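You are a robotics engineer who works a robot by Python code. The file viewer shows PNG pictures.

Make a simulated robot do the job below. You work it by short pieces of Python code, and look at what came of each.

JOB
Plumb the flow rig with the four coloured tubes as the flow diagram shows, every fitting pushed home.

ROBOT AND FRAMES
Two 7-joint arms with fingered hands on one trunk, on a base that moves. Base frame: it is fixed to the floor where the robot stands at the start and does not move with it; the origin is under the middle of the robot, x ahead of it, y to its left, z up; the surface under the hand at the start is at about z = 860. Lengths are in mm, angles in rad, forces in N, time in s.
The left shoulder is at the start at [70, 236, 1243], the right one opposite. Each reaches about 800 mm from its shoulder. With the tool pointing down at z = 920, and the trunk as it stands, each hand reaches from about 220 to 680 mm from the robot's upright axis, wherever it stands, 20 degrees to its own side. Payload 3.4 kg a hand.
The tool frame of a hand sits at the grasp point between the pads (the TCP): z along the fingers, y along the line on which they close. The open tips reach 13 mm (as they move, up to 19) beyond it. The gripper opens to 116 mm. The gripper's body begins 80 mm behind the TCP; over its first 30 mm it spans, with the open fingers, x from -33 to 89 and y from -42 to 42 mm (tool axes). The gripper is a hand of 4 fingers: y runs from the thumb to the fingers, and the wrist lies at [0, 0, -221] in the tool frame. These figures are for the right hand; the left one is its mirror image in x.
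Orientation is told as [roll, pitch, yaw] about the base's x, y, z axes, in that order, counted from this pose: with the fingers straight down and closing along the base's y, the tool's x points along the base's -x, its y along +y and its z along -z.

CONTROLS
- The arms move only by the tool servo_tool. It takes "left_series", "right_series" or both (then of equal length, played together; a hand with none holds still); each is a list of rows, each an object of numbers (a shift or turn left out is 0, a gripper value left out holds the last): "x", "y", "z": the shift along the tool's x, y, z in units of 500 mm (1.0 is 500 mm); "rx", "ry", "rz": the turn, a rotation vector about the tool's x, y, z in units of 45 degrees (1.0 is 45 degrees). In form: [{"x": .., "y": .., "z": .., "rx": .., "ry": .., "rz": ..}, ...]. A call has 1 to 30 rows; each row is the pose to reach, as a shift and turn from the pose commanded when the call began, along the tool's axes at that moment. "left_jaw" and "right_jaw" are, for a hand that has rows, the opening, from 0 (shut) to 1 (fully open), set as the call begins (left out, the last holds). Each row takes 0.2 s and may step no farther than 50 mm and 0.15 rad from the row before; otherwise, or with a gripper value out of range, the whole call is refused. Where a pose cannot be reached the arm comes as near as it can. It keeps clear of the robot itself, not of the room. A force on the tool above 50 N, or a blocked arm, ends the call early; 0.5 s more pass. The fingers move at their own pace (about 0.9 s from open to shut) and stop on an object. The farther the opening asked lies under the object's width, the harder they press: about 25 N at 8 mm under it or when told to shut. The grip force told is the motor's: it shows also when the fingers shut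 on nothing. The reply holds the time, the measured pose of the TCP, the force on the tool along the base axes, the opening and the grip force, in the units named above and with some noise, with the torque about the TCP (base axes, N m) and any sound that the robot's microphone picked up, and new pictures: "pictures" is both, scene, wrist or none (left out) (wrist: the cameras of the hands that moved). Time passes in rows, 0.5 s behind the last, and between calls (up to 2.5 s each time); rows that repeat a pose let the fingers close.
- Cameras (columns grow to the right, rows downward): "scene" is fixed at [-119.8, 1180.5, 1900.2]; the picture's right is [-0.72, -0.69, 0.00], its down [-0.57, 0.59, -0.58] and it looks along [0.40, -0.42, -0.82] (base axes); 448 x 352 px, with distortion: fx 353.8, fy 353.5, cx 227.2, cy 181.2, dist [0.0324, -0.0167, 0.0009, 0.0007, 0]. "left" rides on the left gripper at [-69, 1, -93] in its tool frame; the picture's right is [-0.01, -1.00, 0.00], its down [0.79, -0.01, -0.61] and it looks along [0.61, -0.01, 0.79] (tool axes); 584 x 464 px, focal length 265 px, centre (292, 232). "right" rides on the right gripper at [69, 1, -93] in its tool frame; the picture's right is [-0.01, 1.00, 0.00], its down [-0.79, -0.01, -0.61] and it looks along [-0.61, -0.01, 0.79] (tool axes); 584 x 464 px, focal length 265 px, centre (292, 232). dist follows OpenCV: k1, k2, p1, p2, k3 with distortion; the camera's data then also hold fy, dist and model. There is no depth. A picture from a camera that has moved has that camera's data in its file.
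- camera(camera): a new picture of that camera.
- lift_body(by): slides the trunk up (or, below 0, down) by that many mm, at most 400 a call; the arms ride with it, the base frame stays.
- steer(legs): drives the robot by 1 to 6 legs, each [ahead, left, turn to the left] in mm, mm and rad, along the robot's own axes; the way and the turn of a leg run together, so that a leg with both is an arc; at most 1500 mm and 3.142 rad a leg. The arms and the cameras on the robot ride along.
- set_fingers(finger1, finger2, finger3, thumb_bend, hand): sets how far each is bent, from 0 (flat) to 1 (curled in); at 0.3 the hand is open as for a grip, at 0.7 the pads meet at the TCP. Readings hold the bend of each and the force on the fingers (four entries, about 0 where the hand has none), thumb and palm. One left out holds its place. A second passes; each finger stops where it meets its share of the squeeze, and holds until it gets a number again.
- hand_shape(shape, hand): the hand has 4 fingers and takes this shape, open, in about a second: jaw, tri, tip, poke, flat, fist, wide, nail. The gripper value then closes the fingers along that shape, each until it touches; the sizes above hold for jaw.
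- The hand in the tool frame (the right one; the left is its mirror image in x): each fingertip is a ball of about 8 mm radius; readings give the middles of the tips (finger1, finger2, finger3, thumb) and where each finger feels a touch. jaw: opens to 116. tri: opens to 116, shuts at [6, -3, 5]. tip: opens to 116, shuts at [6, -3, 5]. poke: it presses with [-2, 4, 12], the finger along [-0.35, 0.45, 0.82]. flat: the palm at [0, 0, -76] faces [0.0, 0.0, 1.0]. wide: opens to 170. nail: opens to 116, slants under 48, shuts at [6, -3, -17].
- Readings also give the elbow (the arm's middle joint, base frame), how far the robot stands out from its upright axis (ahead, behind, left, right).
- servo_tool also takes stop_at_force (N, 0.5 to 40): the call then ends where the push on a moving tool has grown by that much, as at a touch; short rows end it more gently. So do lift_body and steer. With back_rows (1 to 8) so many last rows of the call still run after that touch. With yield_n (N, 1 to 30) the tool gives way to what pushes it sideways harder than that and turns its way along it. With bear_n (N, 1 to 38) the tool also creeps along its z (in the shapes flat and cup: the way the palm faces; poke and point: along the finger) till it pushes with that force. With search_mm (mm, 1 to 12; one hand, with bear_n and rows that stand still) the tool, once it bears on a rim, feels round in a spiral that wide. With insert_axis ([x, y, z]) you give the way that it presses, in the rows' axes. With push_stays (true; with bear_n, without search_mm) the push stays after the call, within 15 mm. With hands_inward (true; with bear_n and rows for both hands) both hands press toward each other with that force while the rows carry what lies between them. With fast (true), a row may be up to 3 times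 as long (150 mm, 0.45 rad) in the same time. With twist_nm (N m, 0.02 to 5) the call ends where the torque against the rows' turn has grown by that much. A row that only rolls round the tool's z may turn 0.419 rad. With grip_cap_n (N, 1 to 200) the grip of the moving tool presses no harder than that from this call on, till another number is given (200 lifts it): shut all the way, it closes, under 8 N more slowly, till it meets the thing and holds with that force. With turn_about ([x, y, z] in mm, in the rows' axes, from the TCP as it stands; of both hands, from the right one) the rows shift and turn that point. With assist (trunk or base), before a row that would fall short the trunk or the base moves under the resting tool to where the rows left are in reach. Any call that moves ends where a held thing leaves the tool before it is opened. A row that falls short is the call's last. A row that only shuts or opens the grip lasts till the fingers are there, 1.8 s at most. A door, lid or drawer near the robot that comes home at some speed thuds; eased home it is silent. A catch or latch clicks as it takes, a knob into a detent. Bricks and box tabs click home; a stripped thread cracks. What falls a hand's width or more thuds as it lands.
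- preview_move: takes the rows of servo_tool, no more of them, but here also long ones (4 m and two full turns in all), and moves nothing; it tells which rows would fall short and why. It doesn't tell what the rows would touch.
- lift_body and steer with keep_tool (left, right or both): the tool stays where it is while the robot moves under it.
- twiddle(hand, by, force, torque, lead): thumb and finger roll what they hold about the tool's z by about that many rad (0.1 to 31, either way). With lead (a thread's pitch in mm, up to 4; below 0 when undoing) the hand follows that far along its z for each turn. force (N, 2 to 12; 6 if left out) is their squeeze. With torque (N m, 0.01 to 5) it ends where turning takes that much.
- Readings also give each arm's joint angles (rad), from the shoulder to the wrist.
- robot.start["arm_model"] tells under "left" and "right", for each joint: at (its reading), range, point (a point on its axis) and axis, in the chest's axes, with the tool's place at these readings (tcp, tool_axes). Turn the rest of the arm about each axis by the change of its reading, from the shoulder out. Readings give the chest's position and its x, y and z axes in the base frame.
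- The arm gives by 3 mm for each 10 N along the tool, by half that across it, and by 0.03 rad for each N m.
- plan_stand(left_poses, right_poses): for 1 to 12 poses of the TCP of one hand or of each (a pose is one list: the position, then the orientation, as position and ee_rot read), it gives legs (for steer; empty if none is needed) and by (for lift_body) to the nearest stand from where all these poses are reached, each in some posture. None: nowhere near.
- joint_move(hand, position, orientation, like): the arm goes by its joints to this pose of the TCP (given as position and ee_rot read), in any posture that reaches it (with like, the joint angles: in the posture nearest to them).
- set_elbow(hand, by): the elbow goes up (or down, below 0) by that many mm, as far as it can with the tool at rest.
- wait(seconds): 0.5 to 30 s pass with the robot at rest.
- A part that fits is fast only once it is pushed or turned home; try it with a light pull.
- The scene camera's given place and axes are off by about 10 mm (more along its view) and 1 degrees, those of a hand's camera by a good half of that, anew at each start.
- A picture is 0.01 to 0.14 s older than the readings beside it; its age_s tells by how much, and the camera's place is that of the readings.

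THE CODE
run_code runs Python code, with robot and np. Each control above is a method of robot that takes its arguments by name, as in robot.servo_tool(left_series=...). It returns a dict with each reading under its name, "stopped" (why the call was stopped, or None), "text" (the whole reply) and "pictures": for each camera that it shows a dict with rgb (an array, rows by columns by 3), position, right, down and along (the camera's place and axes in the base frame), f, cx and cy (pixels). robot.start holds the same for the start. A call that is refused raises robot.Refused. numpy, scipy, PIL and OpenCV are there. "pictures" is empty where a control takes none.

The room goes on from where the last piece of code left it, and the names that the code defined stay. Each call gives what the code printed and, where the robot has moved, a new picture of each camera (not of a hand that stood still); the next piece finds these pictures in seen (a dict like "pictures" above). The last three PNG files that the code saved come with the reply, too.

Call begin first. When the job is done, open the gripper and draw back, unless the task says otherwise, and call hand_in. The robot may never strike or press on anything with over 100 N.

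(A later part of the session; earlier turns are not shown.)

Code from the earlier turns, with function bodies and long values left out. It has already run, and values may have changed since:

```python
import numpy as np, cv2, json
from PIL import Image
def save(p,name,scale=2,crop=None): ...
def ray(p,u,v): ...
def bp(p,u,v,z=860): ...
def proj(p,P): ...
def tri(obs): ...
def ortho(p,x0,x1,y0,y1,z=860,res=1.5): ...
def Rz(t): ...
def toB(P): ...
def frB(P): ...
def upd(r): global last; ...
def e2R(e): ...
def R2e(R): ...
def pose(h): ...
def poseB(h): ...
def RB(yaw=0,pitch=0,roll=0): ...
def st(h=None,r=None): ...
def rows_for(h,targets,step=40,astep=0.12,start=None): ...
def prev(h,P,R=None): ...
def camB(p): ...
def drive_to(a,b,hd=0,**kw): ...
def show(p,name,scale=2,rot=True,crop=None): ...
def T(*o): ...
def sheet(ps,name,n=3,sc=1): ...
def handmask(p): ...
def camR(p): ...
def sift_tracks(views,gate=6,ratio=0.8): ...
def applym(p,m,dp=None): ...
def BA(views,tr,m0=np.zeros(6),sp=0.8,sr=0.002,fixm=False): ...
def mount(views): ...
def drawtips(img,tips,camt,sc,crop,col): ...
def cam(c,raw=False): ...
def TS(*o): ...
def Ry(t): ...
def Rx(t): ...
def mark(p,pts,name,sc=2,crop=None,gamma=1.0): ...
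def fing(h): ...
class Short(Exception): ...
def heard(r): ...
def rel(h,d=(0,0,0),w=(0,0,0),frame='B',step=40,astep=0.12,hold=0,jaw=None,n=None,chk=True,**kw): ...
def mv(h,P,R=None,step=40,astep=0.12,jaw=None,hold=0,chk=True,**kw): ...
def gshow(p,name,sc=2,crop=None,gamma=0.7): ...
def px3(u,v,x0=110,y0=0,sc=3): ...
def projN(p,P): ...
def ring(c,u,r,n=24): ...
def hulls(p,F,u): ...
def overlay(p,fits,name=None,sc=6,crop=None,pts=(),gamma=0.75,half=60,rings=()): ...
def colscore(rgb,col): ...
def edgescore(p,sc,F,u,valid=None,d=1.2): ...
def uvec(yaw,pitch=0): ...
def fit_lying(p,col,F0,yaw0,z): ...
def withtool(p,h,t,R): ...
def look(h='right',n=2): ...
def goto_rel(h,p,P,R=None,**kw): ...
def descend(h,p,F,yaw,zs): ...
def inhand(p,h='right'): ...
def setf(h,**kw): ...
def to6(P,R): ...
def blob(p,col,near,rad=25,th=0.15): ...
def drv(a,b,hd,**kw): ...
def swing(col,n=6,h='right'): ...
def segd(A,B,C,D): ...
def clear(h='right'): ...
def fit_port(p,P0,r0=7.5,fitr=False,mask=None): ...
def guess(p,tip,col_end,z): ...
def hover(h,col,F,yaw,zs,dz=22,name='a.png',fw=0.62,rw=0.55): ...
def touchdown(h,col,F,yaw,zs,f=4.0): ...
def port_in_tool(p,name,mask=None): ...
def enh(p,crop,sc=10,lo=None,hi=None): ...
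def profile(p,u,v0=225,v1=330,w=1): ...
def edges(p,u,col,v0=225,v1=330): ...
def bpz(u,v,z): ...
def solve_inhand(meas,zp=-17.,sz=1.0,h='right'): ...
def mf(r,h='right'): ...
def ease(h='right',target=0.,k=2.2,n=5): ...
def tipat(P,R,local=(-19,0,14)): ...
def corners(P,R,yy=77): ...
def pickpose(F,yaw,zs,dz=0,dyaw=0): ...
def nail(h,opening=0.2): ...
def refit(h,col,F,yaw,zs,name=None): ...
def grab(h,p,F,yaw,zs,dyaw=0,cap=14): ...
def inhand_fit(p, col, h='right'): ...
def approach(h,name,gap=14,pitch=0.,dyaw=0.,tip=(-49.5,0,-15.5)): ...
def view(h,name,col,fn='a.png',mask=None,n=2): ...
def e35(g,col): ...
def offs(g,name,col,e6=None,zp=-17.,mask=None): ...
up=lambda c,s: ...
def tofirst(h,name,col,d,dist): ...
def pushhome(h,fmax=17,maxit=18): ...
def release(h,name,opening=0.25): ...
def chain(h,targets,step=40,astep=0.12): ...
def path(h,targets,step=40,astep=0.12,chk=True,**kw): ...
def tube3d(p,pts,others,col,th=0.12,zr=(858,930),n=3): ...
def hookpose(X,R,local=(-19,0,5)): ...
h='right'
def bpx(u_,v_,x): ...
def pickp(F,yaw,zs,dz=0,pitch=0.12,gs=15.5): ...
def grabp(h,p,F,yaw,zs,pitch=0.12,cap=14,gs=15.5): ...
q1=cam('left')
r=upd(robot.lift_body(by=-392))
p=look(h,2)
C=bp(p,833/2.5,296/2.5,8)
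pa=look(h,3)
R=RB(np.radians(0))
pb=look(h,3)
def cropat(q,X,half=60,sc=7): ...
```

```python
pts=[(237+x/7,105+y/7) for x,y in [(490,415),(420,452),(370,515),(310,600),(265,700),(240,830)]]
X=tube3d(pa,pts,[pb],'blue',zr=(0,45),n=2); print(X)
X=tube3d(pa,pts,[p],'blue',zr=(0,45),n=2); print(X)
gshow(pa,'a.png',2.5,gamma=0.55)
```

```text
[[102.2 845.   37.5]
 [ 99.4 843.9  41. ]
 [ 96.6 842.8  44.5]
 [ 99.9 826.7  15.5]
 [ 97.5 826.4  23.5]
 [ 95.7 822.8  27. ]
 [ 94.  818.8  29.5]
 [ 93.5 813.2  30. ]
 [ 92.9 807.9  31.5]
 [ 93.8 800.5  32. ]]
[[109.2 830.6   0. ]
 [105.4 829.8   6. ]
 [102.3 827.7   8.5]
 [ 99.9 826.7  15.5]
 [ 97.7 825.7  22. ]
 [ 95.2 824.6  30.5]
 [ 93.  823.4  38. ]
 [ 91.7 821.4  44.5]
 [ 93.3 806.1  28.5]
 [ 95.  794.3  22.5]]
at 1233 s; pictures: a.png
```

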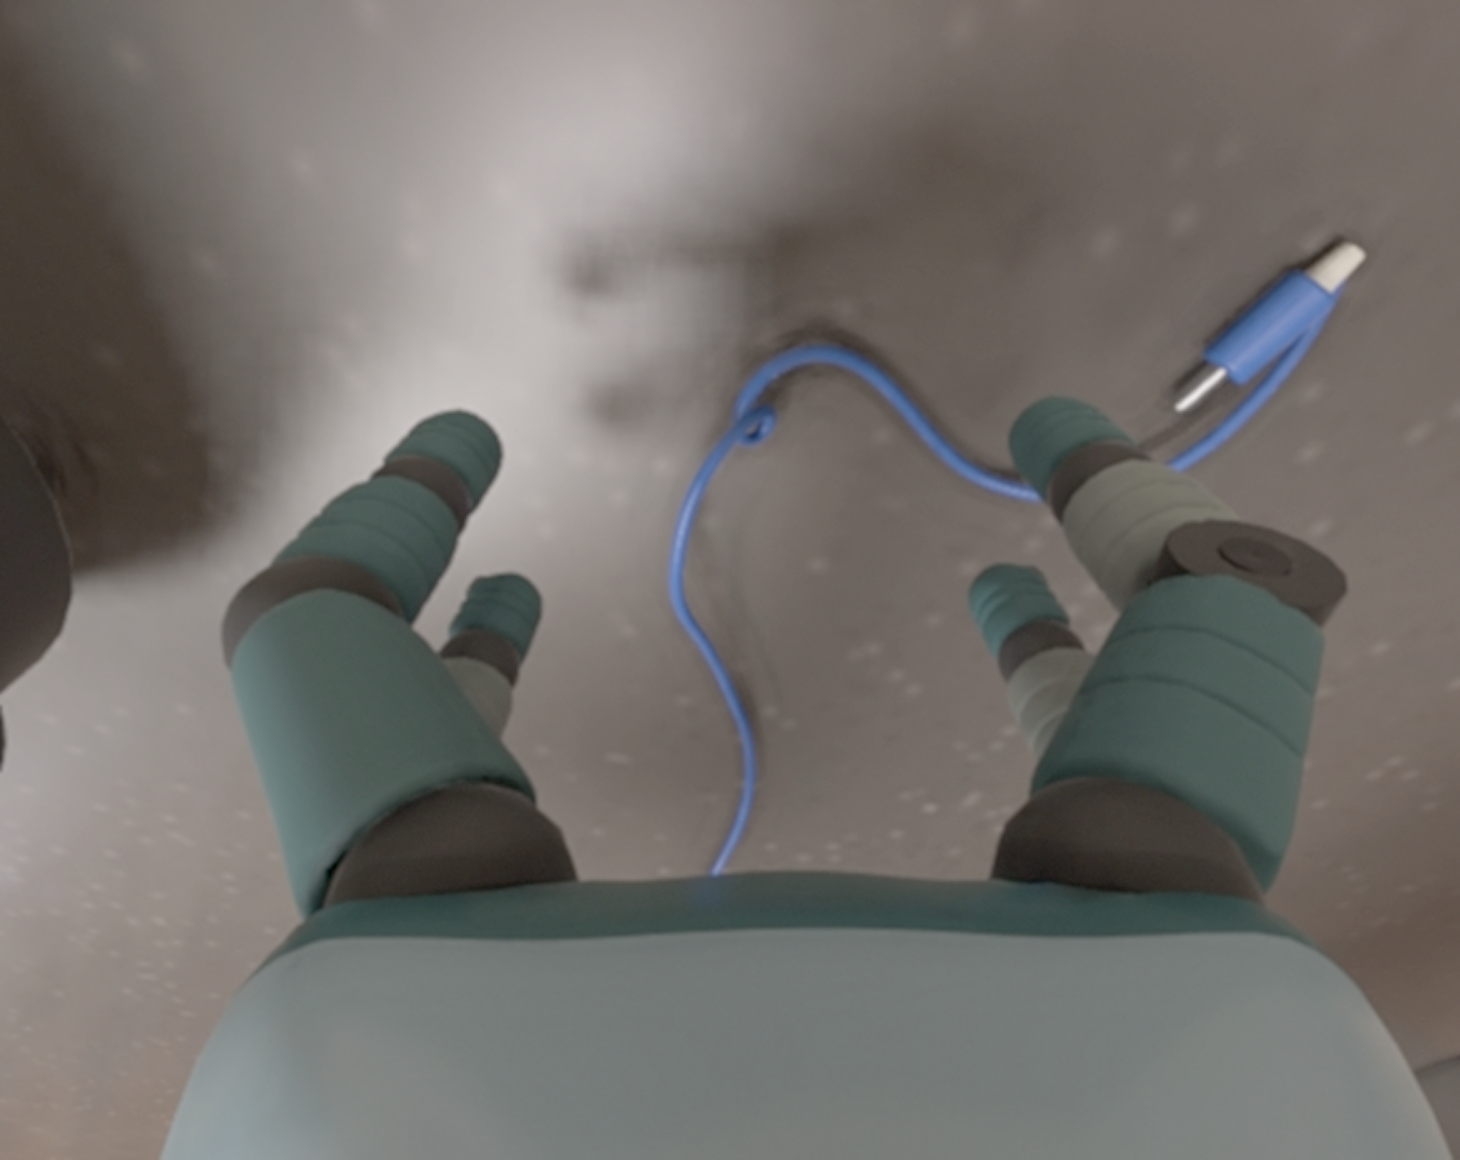

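```python
pts=[(x/2.5,y/2.5) for x,y in [(700,485),(682,535),(676,590),(690,630),(720,675),(742,720)]]
print(tube3d(pa,pts,[pb,p],'blue',zr=(0,45),n=2))
```

```text
[[ 94.  816.2  29.5]
 [ 93.8 808.4  30.5]
 [ 93.6 800.7  32. ]
 [ 95.6 790.1  30.5]
 [ 97.7 779.6  30. ]
 [102.  772.3  29.5]
 [108.  758.5  22. ]
 [117.2 745.3  16.5]
 [127.9 729.5   9.5]
 [137.3 715.    5.5]]
at 1233 s; pictures: none, as the robot has not moved
```

```python
R=RB(np.radians(-80))
mv(h,(70,810,85),RB(np.radians(-20)),step=15)
mv(h,(98,788,85),R,step=15,jaw=0.5,hold=1)
mv(h,(98,788,24),R,step=8,hold=1,stop_at_force=4); q1=look(h,1)
rel(h,(0,0,-14),step=0.8,stop_at_force=2.5,chk=False); rel(h,(0,0,1.5),chk=False); st(h)
rel(h,jaw=0.0,hold=8,grip_cap_n=5,chk=False); fing(h); q2=look(h,1)
rel(h,(0,0,90),step=10,hold=1); q3=look(h,1); fing(h)
Image.fromarray(np.hstack([enh(q,(170,100,430,350),2.3) for q in (q1,q2,q3)])).save('a.png')
```

```text
STOPPED stopped in row 18 (right hand): the force on the tool changed by as much as was asked; the commanded pose now lies on the row's line, as far along as the tool got
right B [ 97.1 790.8  13.1] rpy [  0.    0.2 -79.9] F [-0.6  0.8 -0.3] w 58.0 g 0.1 elb [ 73.6 583.1 459.7] q [0.869, 0.527, -1.937, 1.312, 0.99, -0.792, 1.396]
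base [-303.2  797.6] 0.423 chest z 629.3 t 1244.6 stopped None
tips [[19.2, 7.4, 4.1], [-19.0, 3.9, 5.4], [-18.3, -7.9, 5.4], [19.1, -5.1, 5.7]] ff [0.0, 0.0, 0.0, 0.0, 0.0, 0.0] bend [0.7, 0.72, 0.7, 0.7] T [-0.02, -0.02, 0.0]
tips [[19.2, 7.4, 4.1], [-18.4, 4.2, 3.6], [-18.3, -7.9, 5.4], [19.1, -5.1, 5.7]] ff [0.1, 0.0, 0.0, 0.0, 0.1, 0.0] bend [0.7, 0.72, 0.7, 0.7] T [0.01, -0.01, -0.03]
at 1251 s; pictures: scene, right, a.png
```

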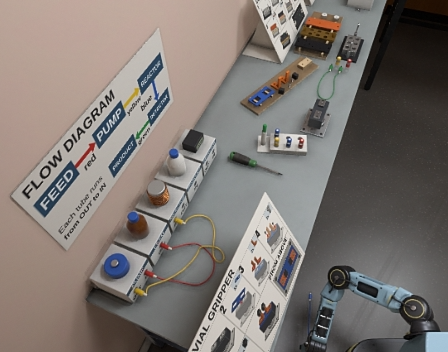

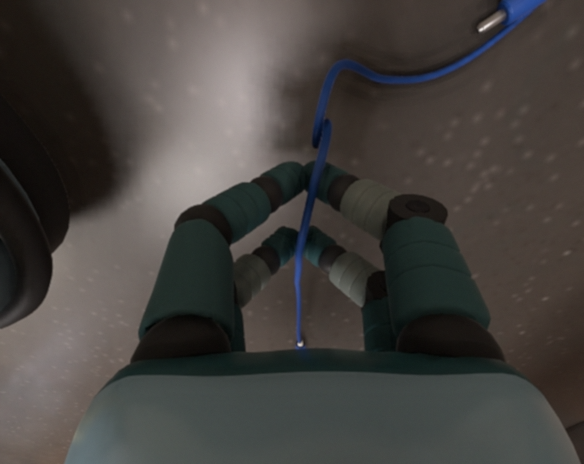

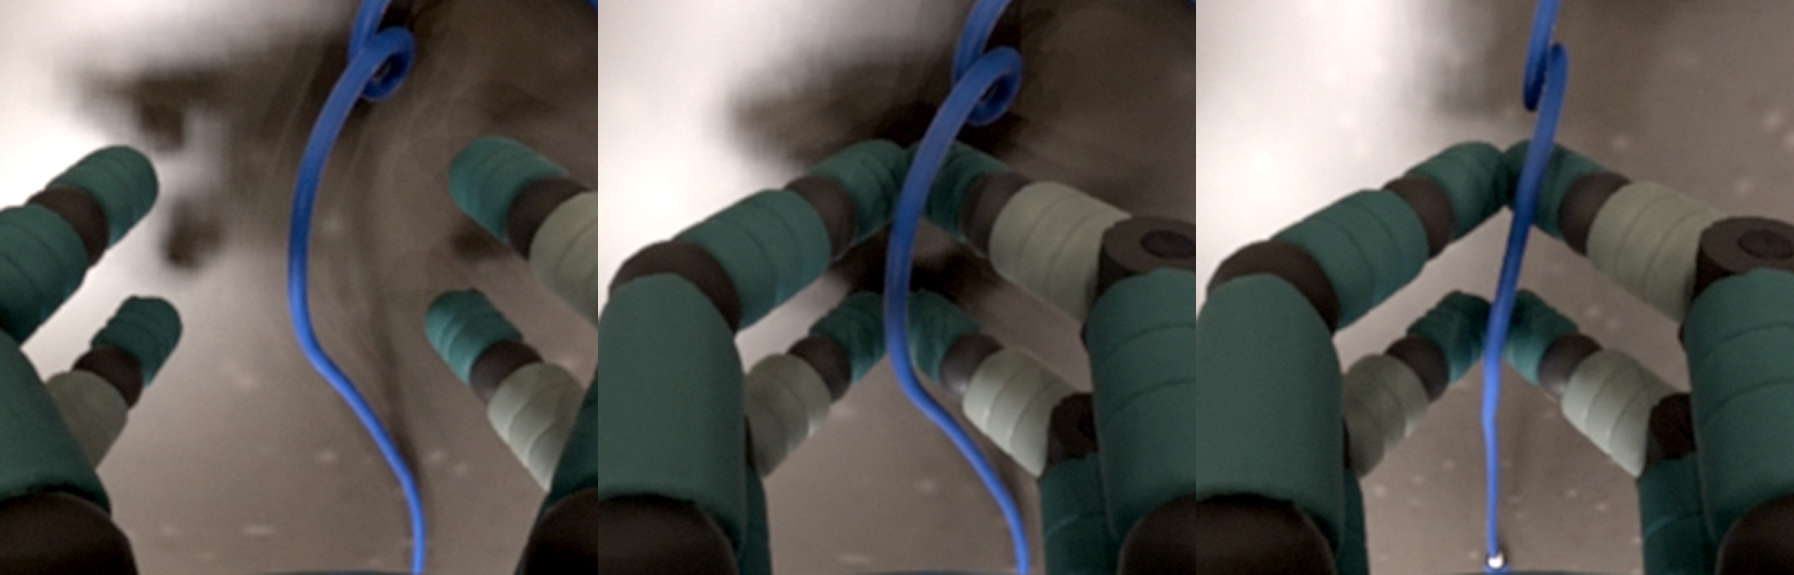

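```python
mv(h,(105,760,250),step=12); q1=look(h,1)
mv(h,(110,720,400),step=12,hold=2); q2=look(h,1); st(h)
upd(robot.wait(seconds=3)); q3=look(h,1)
sheet([q1,q2,q3],'a.png',3,1); s=cam('scene'); gshow(s,'b.png',6,(260,200,448,352))
```

```text
right B [107.8 719.5 399.2] rpy [  0.1   0.2 -79.8] F [-0.2 -0.2 -0.4] w 0.0 g 5.3 elb [ 54.9 422.1 626.5] q [1.583, 1.309, -1.606, 2.368, 1.555, -1.548, 1.304]
base [-303.2  797.6] 0.423 chest z 627.1 t 1258.2 stopped None
at 1264 s; pictures: scene, right, a.png, b.png
```

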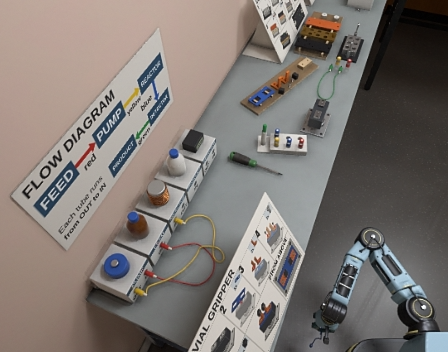

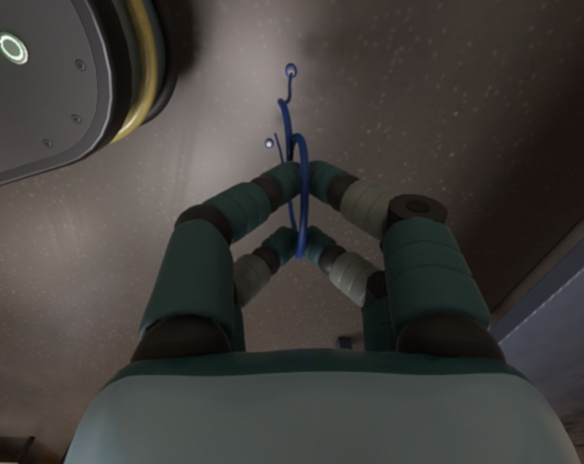

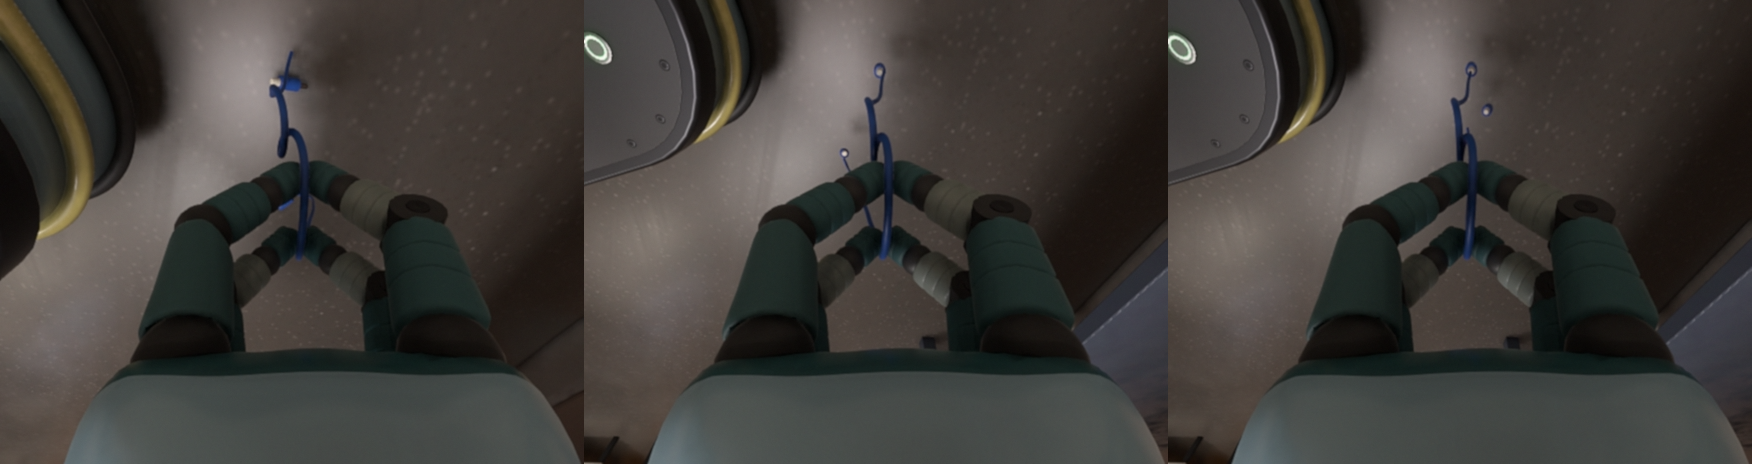

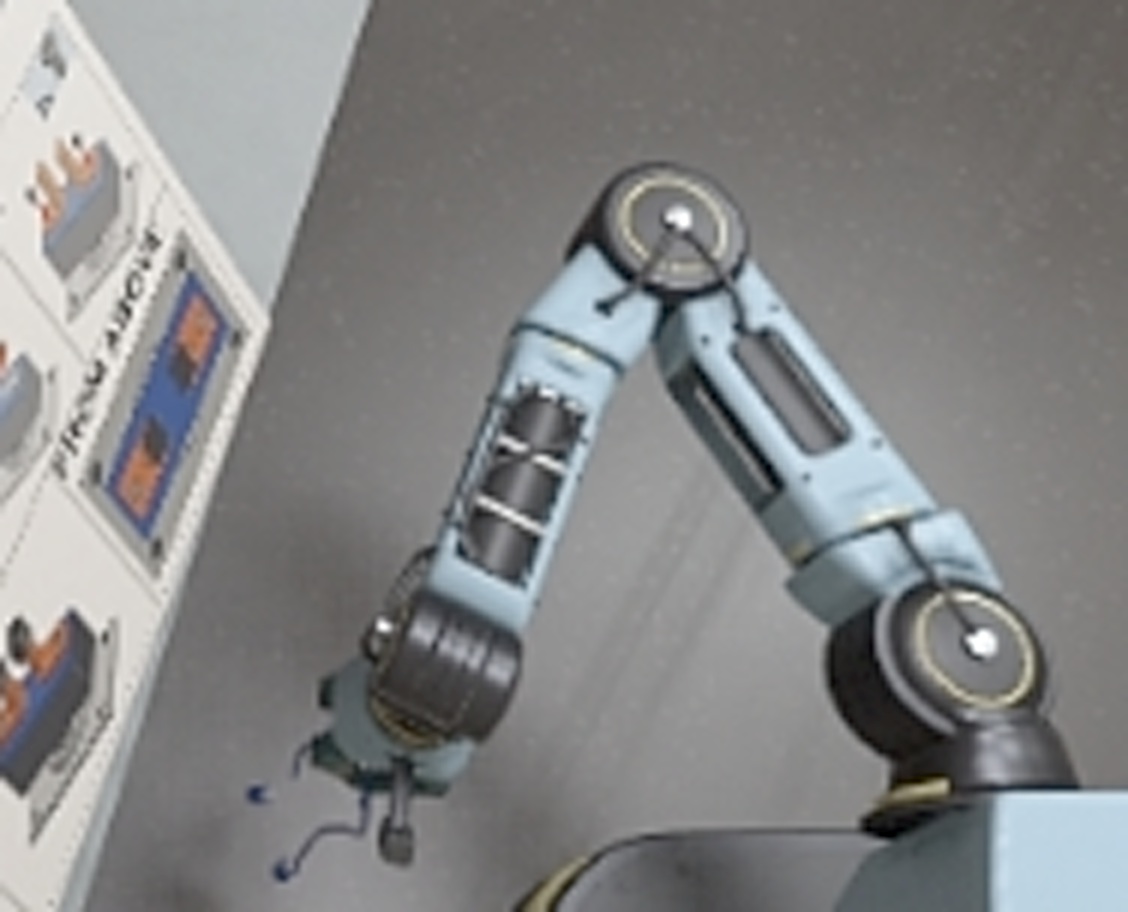

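```python
r=upd(robot.lift_body(by=400)); heard(r); q1=look(h,1)
r=upd(robot.lift_body(by=394)); heard(r)
mv(h,(130,730,1300),step=15); q2=look(h,1)
drv(-260,672,0.26,stop_at_force=15); q3=look(h,1); st(h)
sheet([q1,q2,q3],'a.png',3,1); s=cam('scene'); gshow(s,'b.png',3)
```

```text
base [-260.9  675.5] 14.8 None
right B [ 154.5  536.3 1301.1] rpy [  0.1   0.2 -89.3] F [ 0.4 -0.4 -0.3] w 0.0 g 4.8 elb [  49.1  258.3 1449.4] q [1.758, 1.21, -1.415, 2.218, 1.827, -1.787, 1.288]
base [-260.9  675.5] 0.258 chest z 1422.8 t 1287.8 stopped None
at 1290 s; pictures: scene, right, left, a.png, b.png
```

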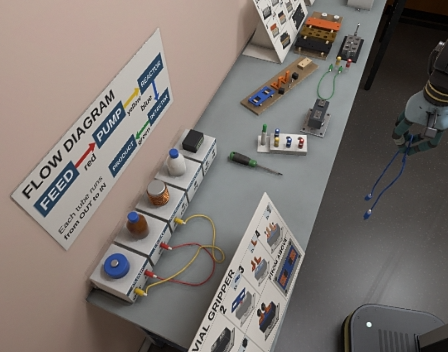

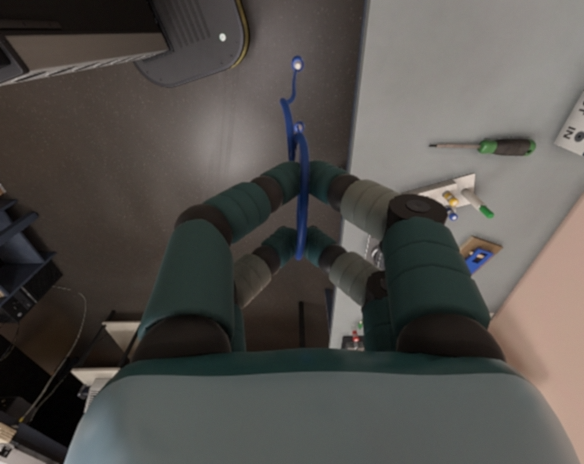

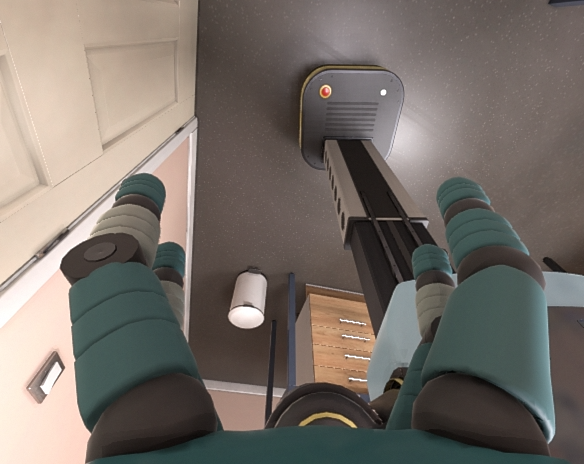

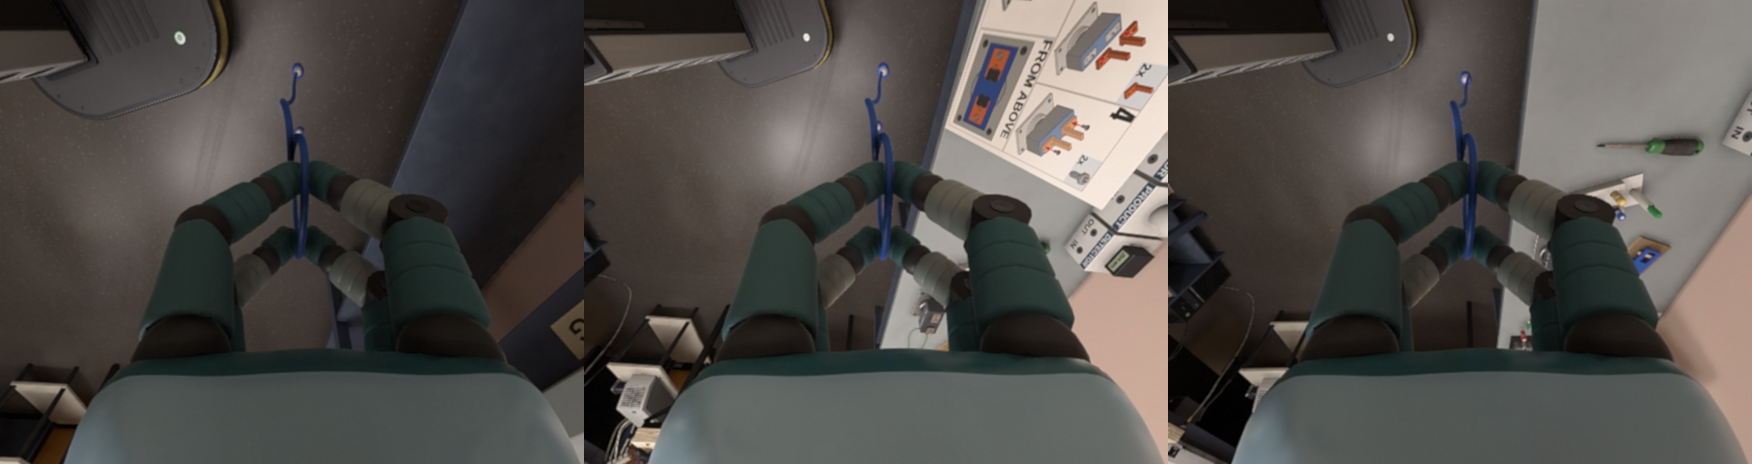

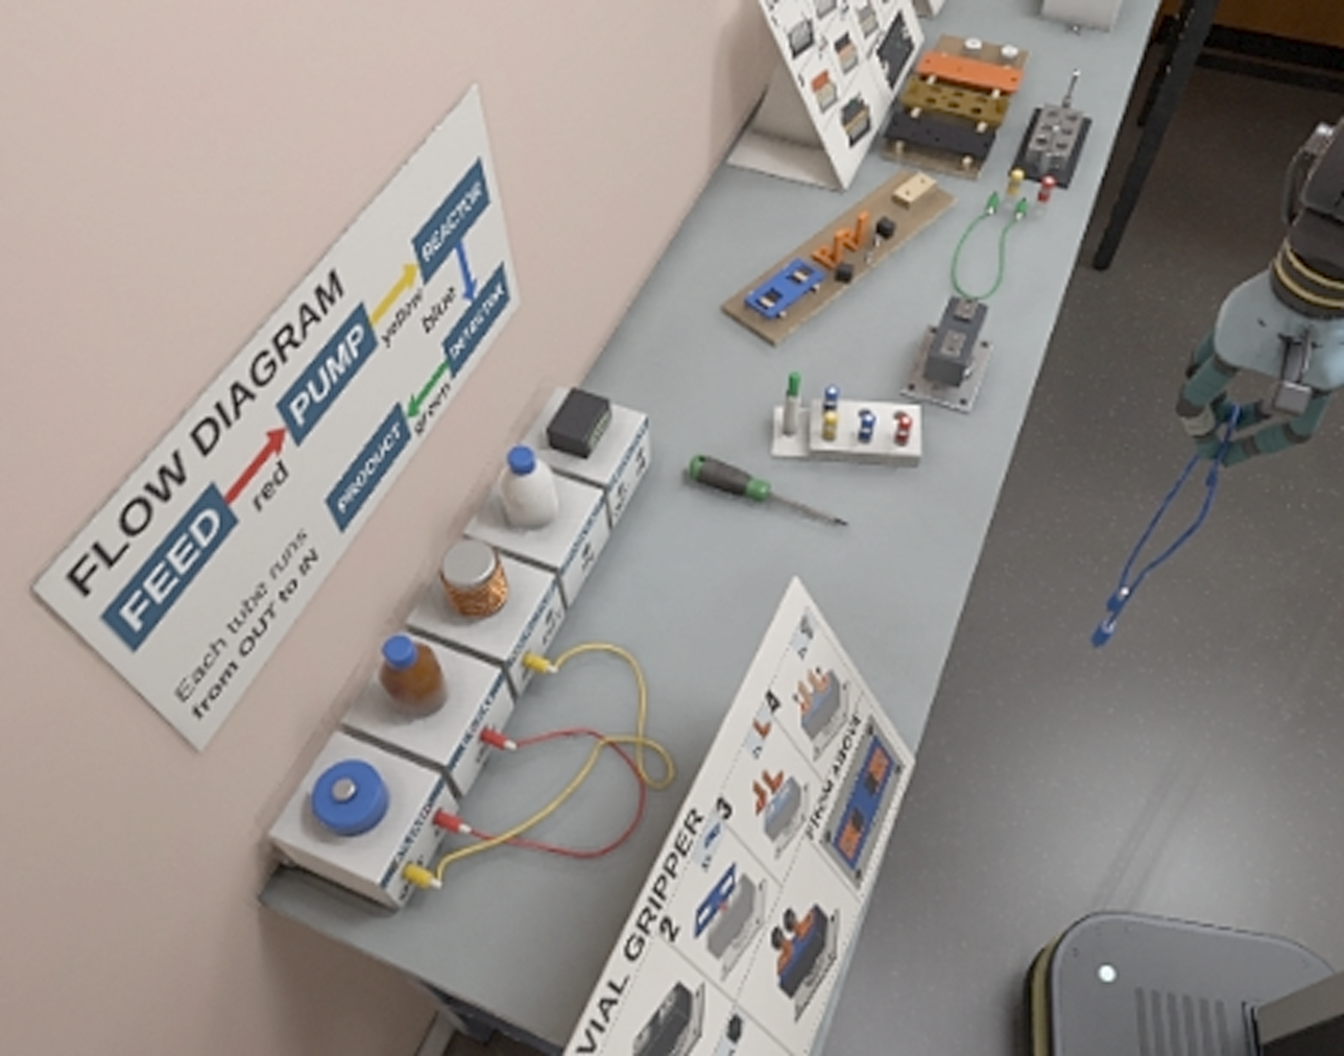

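```python
drv(55,668,0.258,stop_at_force=15); st(h); clear(h)
mv(h,(560,555,1240),step=8,hold=3)
upd(robot.wait(seconds=2))
s=cam('scene'); p=look(h,1); gshow(s,'b.png',5,(140,40,320,230)); gshow(p,'a.png',4,(200,20,420,280))
```

```text
base [ 54.4 672.8] 14.6 None
right B [ 469.8  529.8 1300.8] rpy [ -0.1   0.2 -89.6] F [ 0.2  0.7 -1.1] w 0.0 g 5.2 elb [ 361.4  252.3 1450.2] q [1.758, 1.21, -1.414, 2.218, 1.827, -1.789, 1.29]
base [ 54.4 672.8] 0.255 chest z 1421.8 t 1299.7 stopped None
card clearance upper/fore/hand/cam [429, 423, 229, 282] reach 310
at 1307 s; pictures: scene, right, left, b.png, a.png
```

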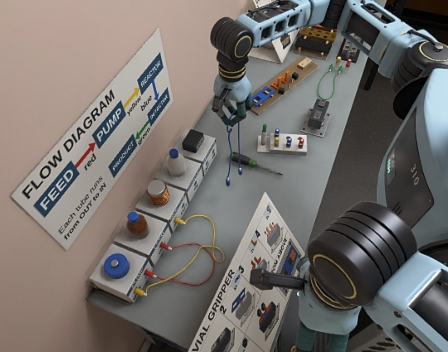

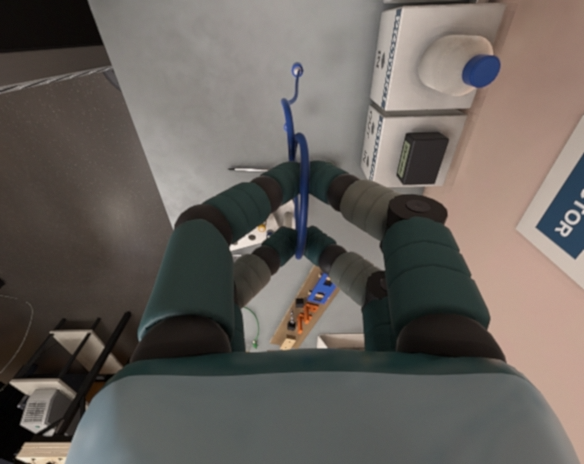

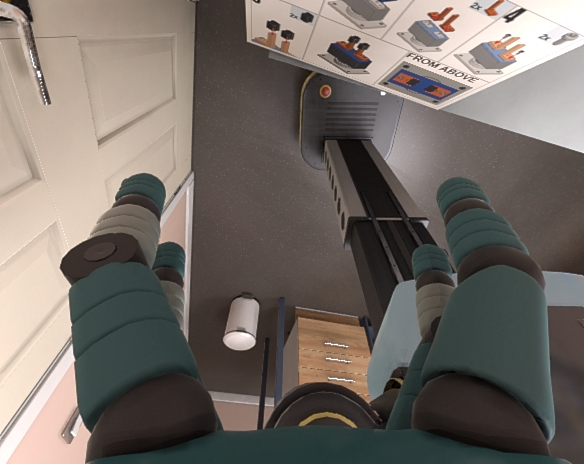

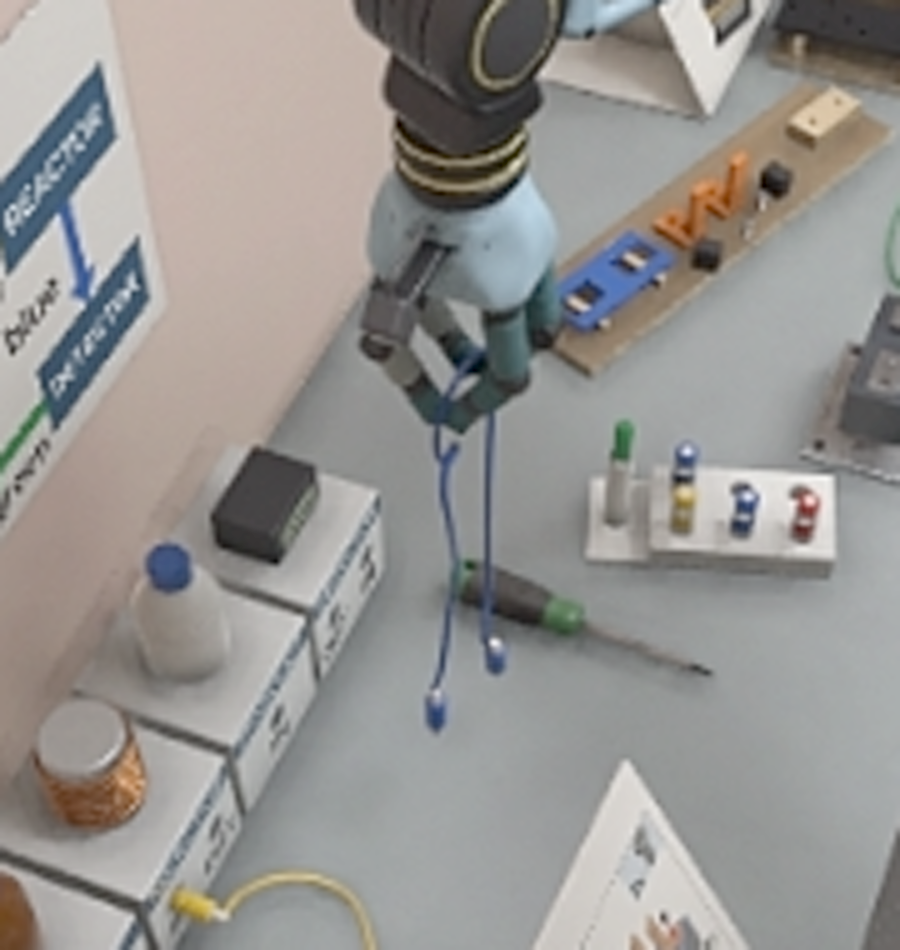

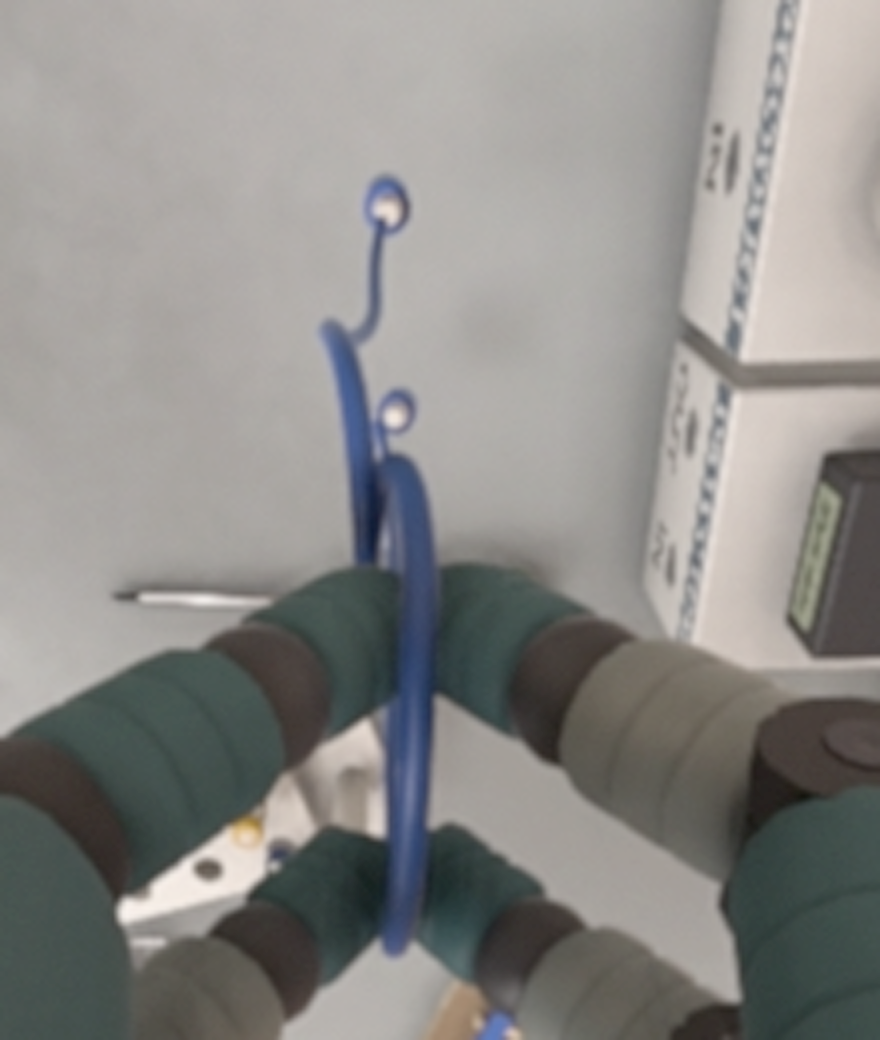

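```python
print(tri([(s,140+436/5,40+712/5),(p,200+386/4,20+203/4)]), tri([(s,140+496/5,40+657/5),(p,200+397/4,20+410/4)]))
for z in (940,970,1000,1030): print(z,bp(s,140+436/5,40+712/5,z),bp(p,200+386/4,20+203/4,z),'|',bp(s,140+496/5,40+657/5,z),bp(p,200+397/4,20+410/4,z))
mv(h,(600,570,1185),step=5,hold=2); q1=look(h,1); s1=cam('scene')
mv(h,(590,570,1160),step=4,hold=2); q2=look(h,1); s2=cam('scene')
Image.fromarray(np.vstack([np.hstack([enh(q,(230,30,370,170),5) for q in (q1,q2)]),np.hstack([enh(q,(170,140,270,240),7) for q in (s1,s2)])])).save('a.png')
```

```text
(array([ 553.1,  594.5, 1044. ]), [7.4, 7.4]) (array([ 547.9,  536.8, 1027.4]), [17.1, 17.1])
940 [575.1 523.9 940. ] [561.3 587.3 940. ] | [555.5 465.9 940. ] [565.1 522.2 940. ]
970 [566.8 543.3 970. ] [560.8 590.3 970. ] | [547.8 487.1 970. ] [564.4 530.1 970. ]
1000 [ 558.5  562.7 1000. ] [ 560.4  593.3 1000. ] | [ 540.2  508.4 1000. ] [ 563.7  537.9 1000. ]
1030 [ 550.3  582.1 1030. ] [ 560.   596.4 1030. ] | [ 532.5  529.6 1030. ] [ 562.9  545.7 1030. ]
at 1318 s; pictures: scene, right, a.png
```

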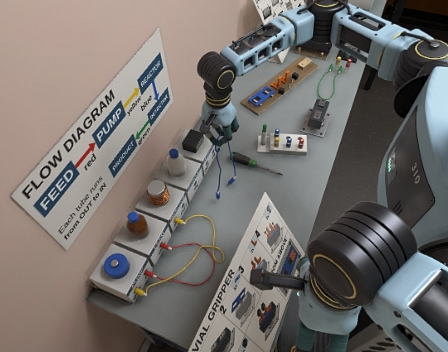

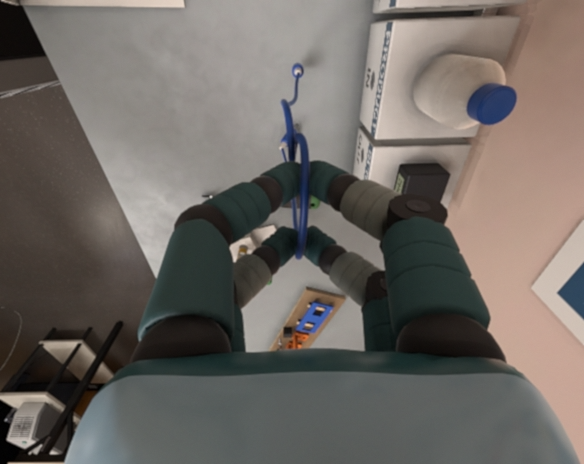

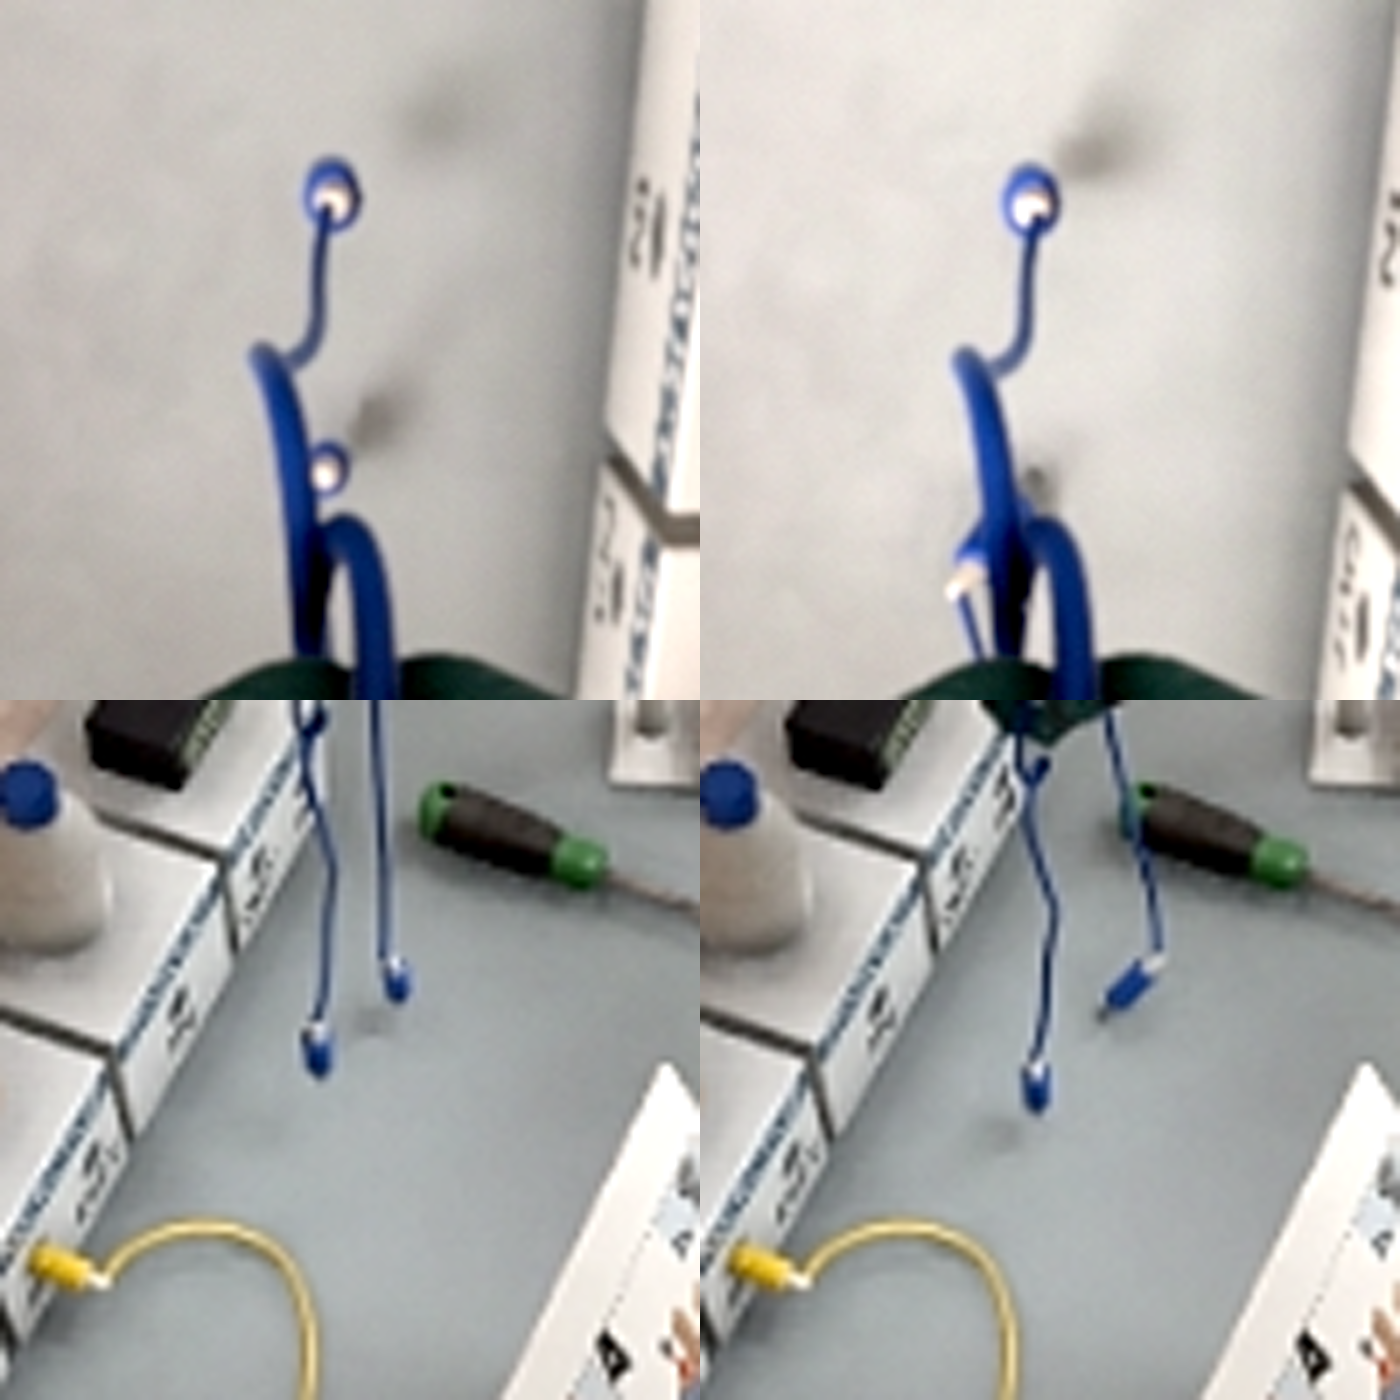

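```python
mv(h,(585,568,1143),step=3,hold=1); q1=look(h,1); s1=cam('scene')
mv(h,(575,595,1132),step=3,hold=1); q2=look(h,1); s2=cam('scene')
mv(h,(560,605,1105),step=3,hold=1); q3=look(h,1); s3=cam('scene'); clear(h)
Image.fromarray(np.vstack([np.hstack([enh(q,(220,20,400,200),3.33) for q in (q1,q2,q3)]),np.hstack([cv2.resize(enh(q,(175,145,275,245),6),(599,599)) for q in (s1,s2,s3)])])).save('a.png')
```

```text
card clearance upper/fore/hand/cam [401, 252, 155, 158] reach 412
at 1327 s; pictures: scene, right, a.png
```

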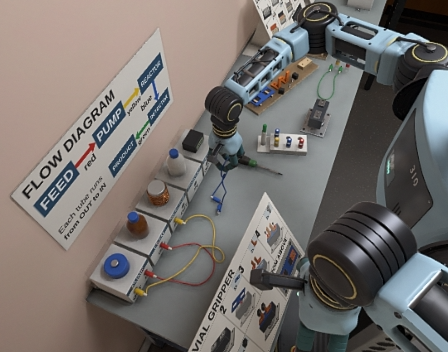

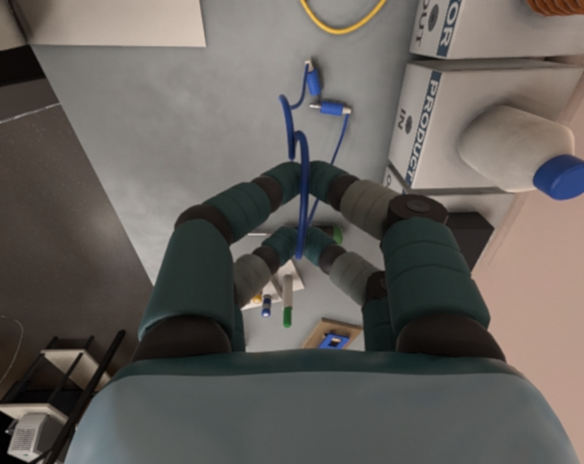

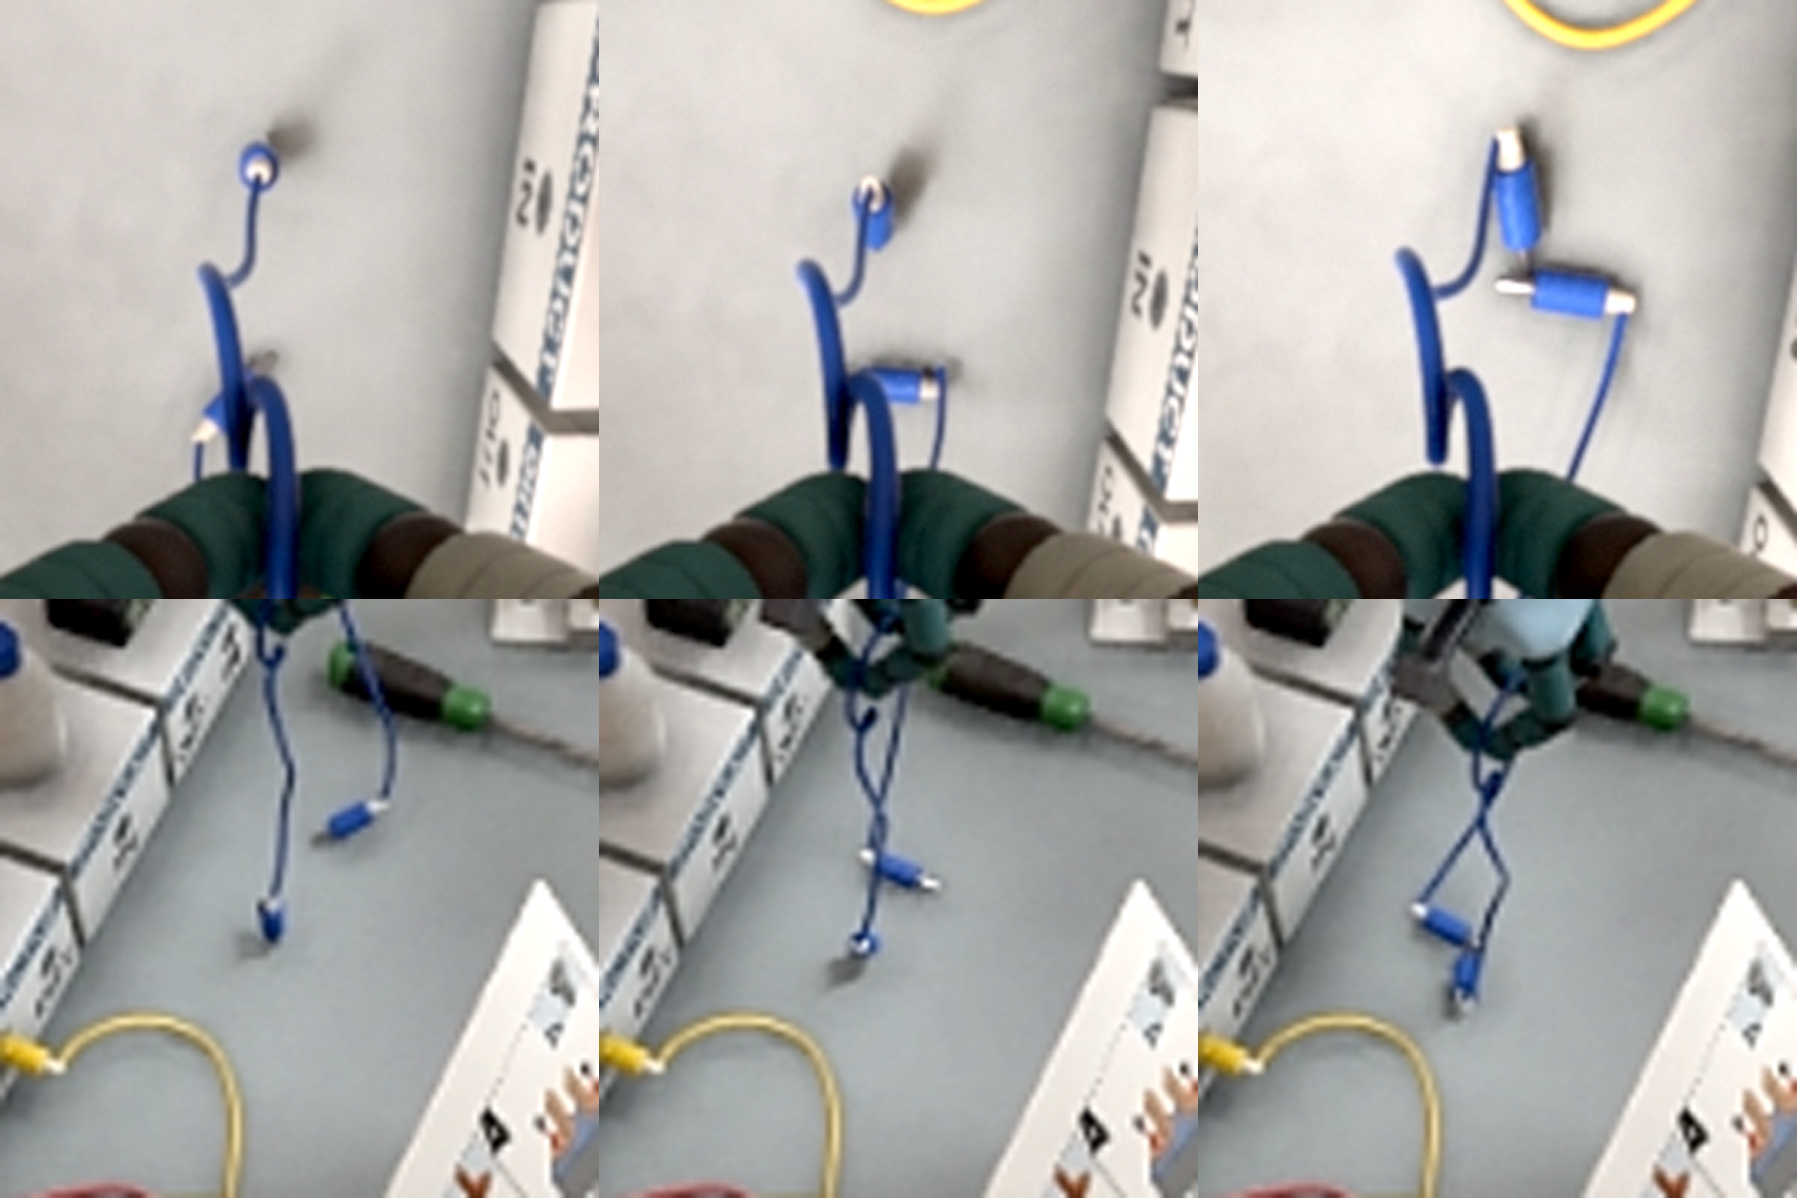

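```python
mv(h,(570,590,1195),step=5,hold=2)
mv(h,(585,495,1190),step=4,hold=8); q0=look(h,1)
mv(h,(585,535,1162),step=3); q1=look(h,1); s1=cam('scene')
mv(h,(585,575,1137),step=3); q2=look(h,1); s2=cam('scene')
mv(h,(583,605,1108),step=3,hold=1); q3=look(h,1); s3=cam('scene'); clear(h)
Image.fromarray(np.vstack([np.hstack([enh(q,(220,20,400,200),3.33) for q in (q1,q2,q3)]),np.hstack([cv2.resize(enh(q,(175,145,275,245),6),(599,599)) for q in (s1,s2,s3)])])).save('a.png')
```

```text
card clearance upper/fore/hand/cam [398, 271, 177, 183] reach 435
at 1354 s; pictures: scene, right, a.png
```

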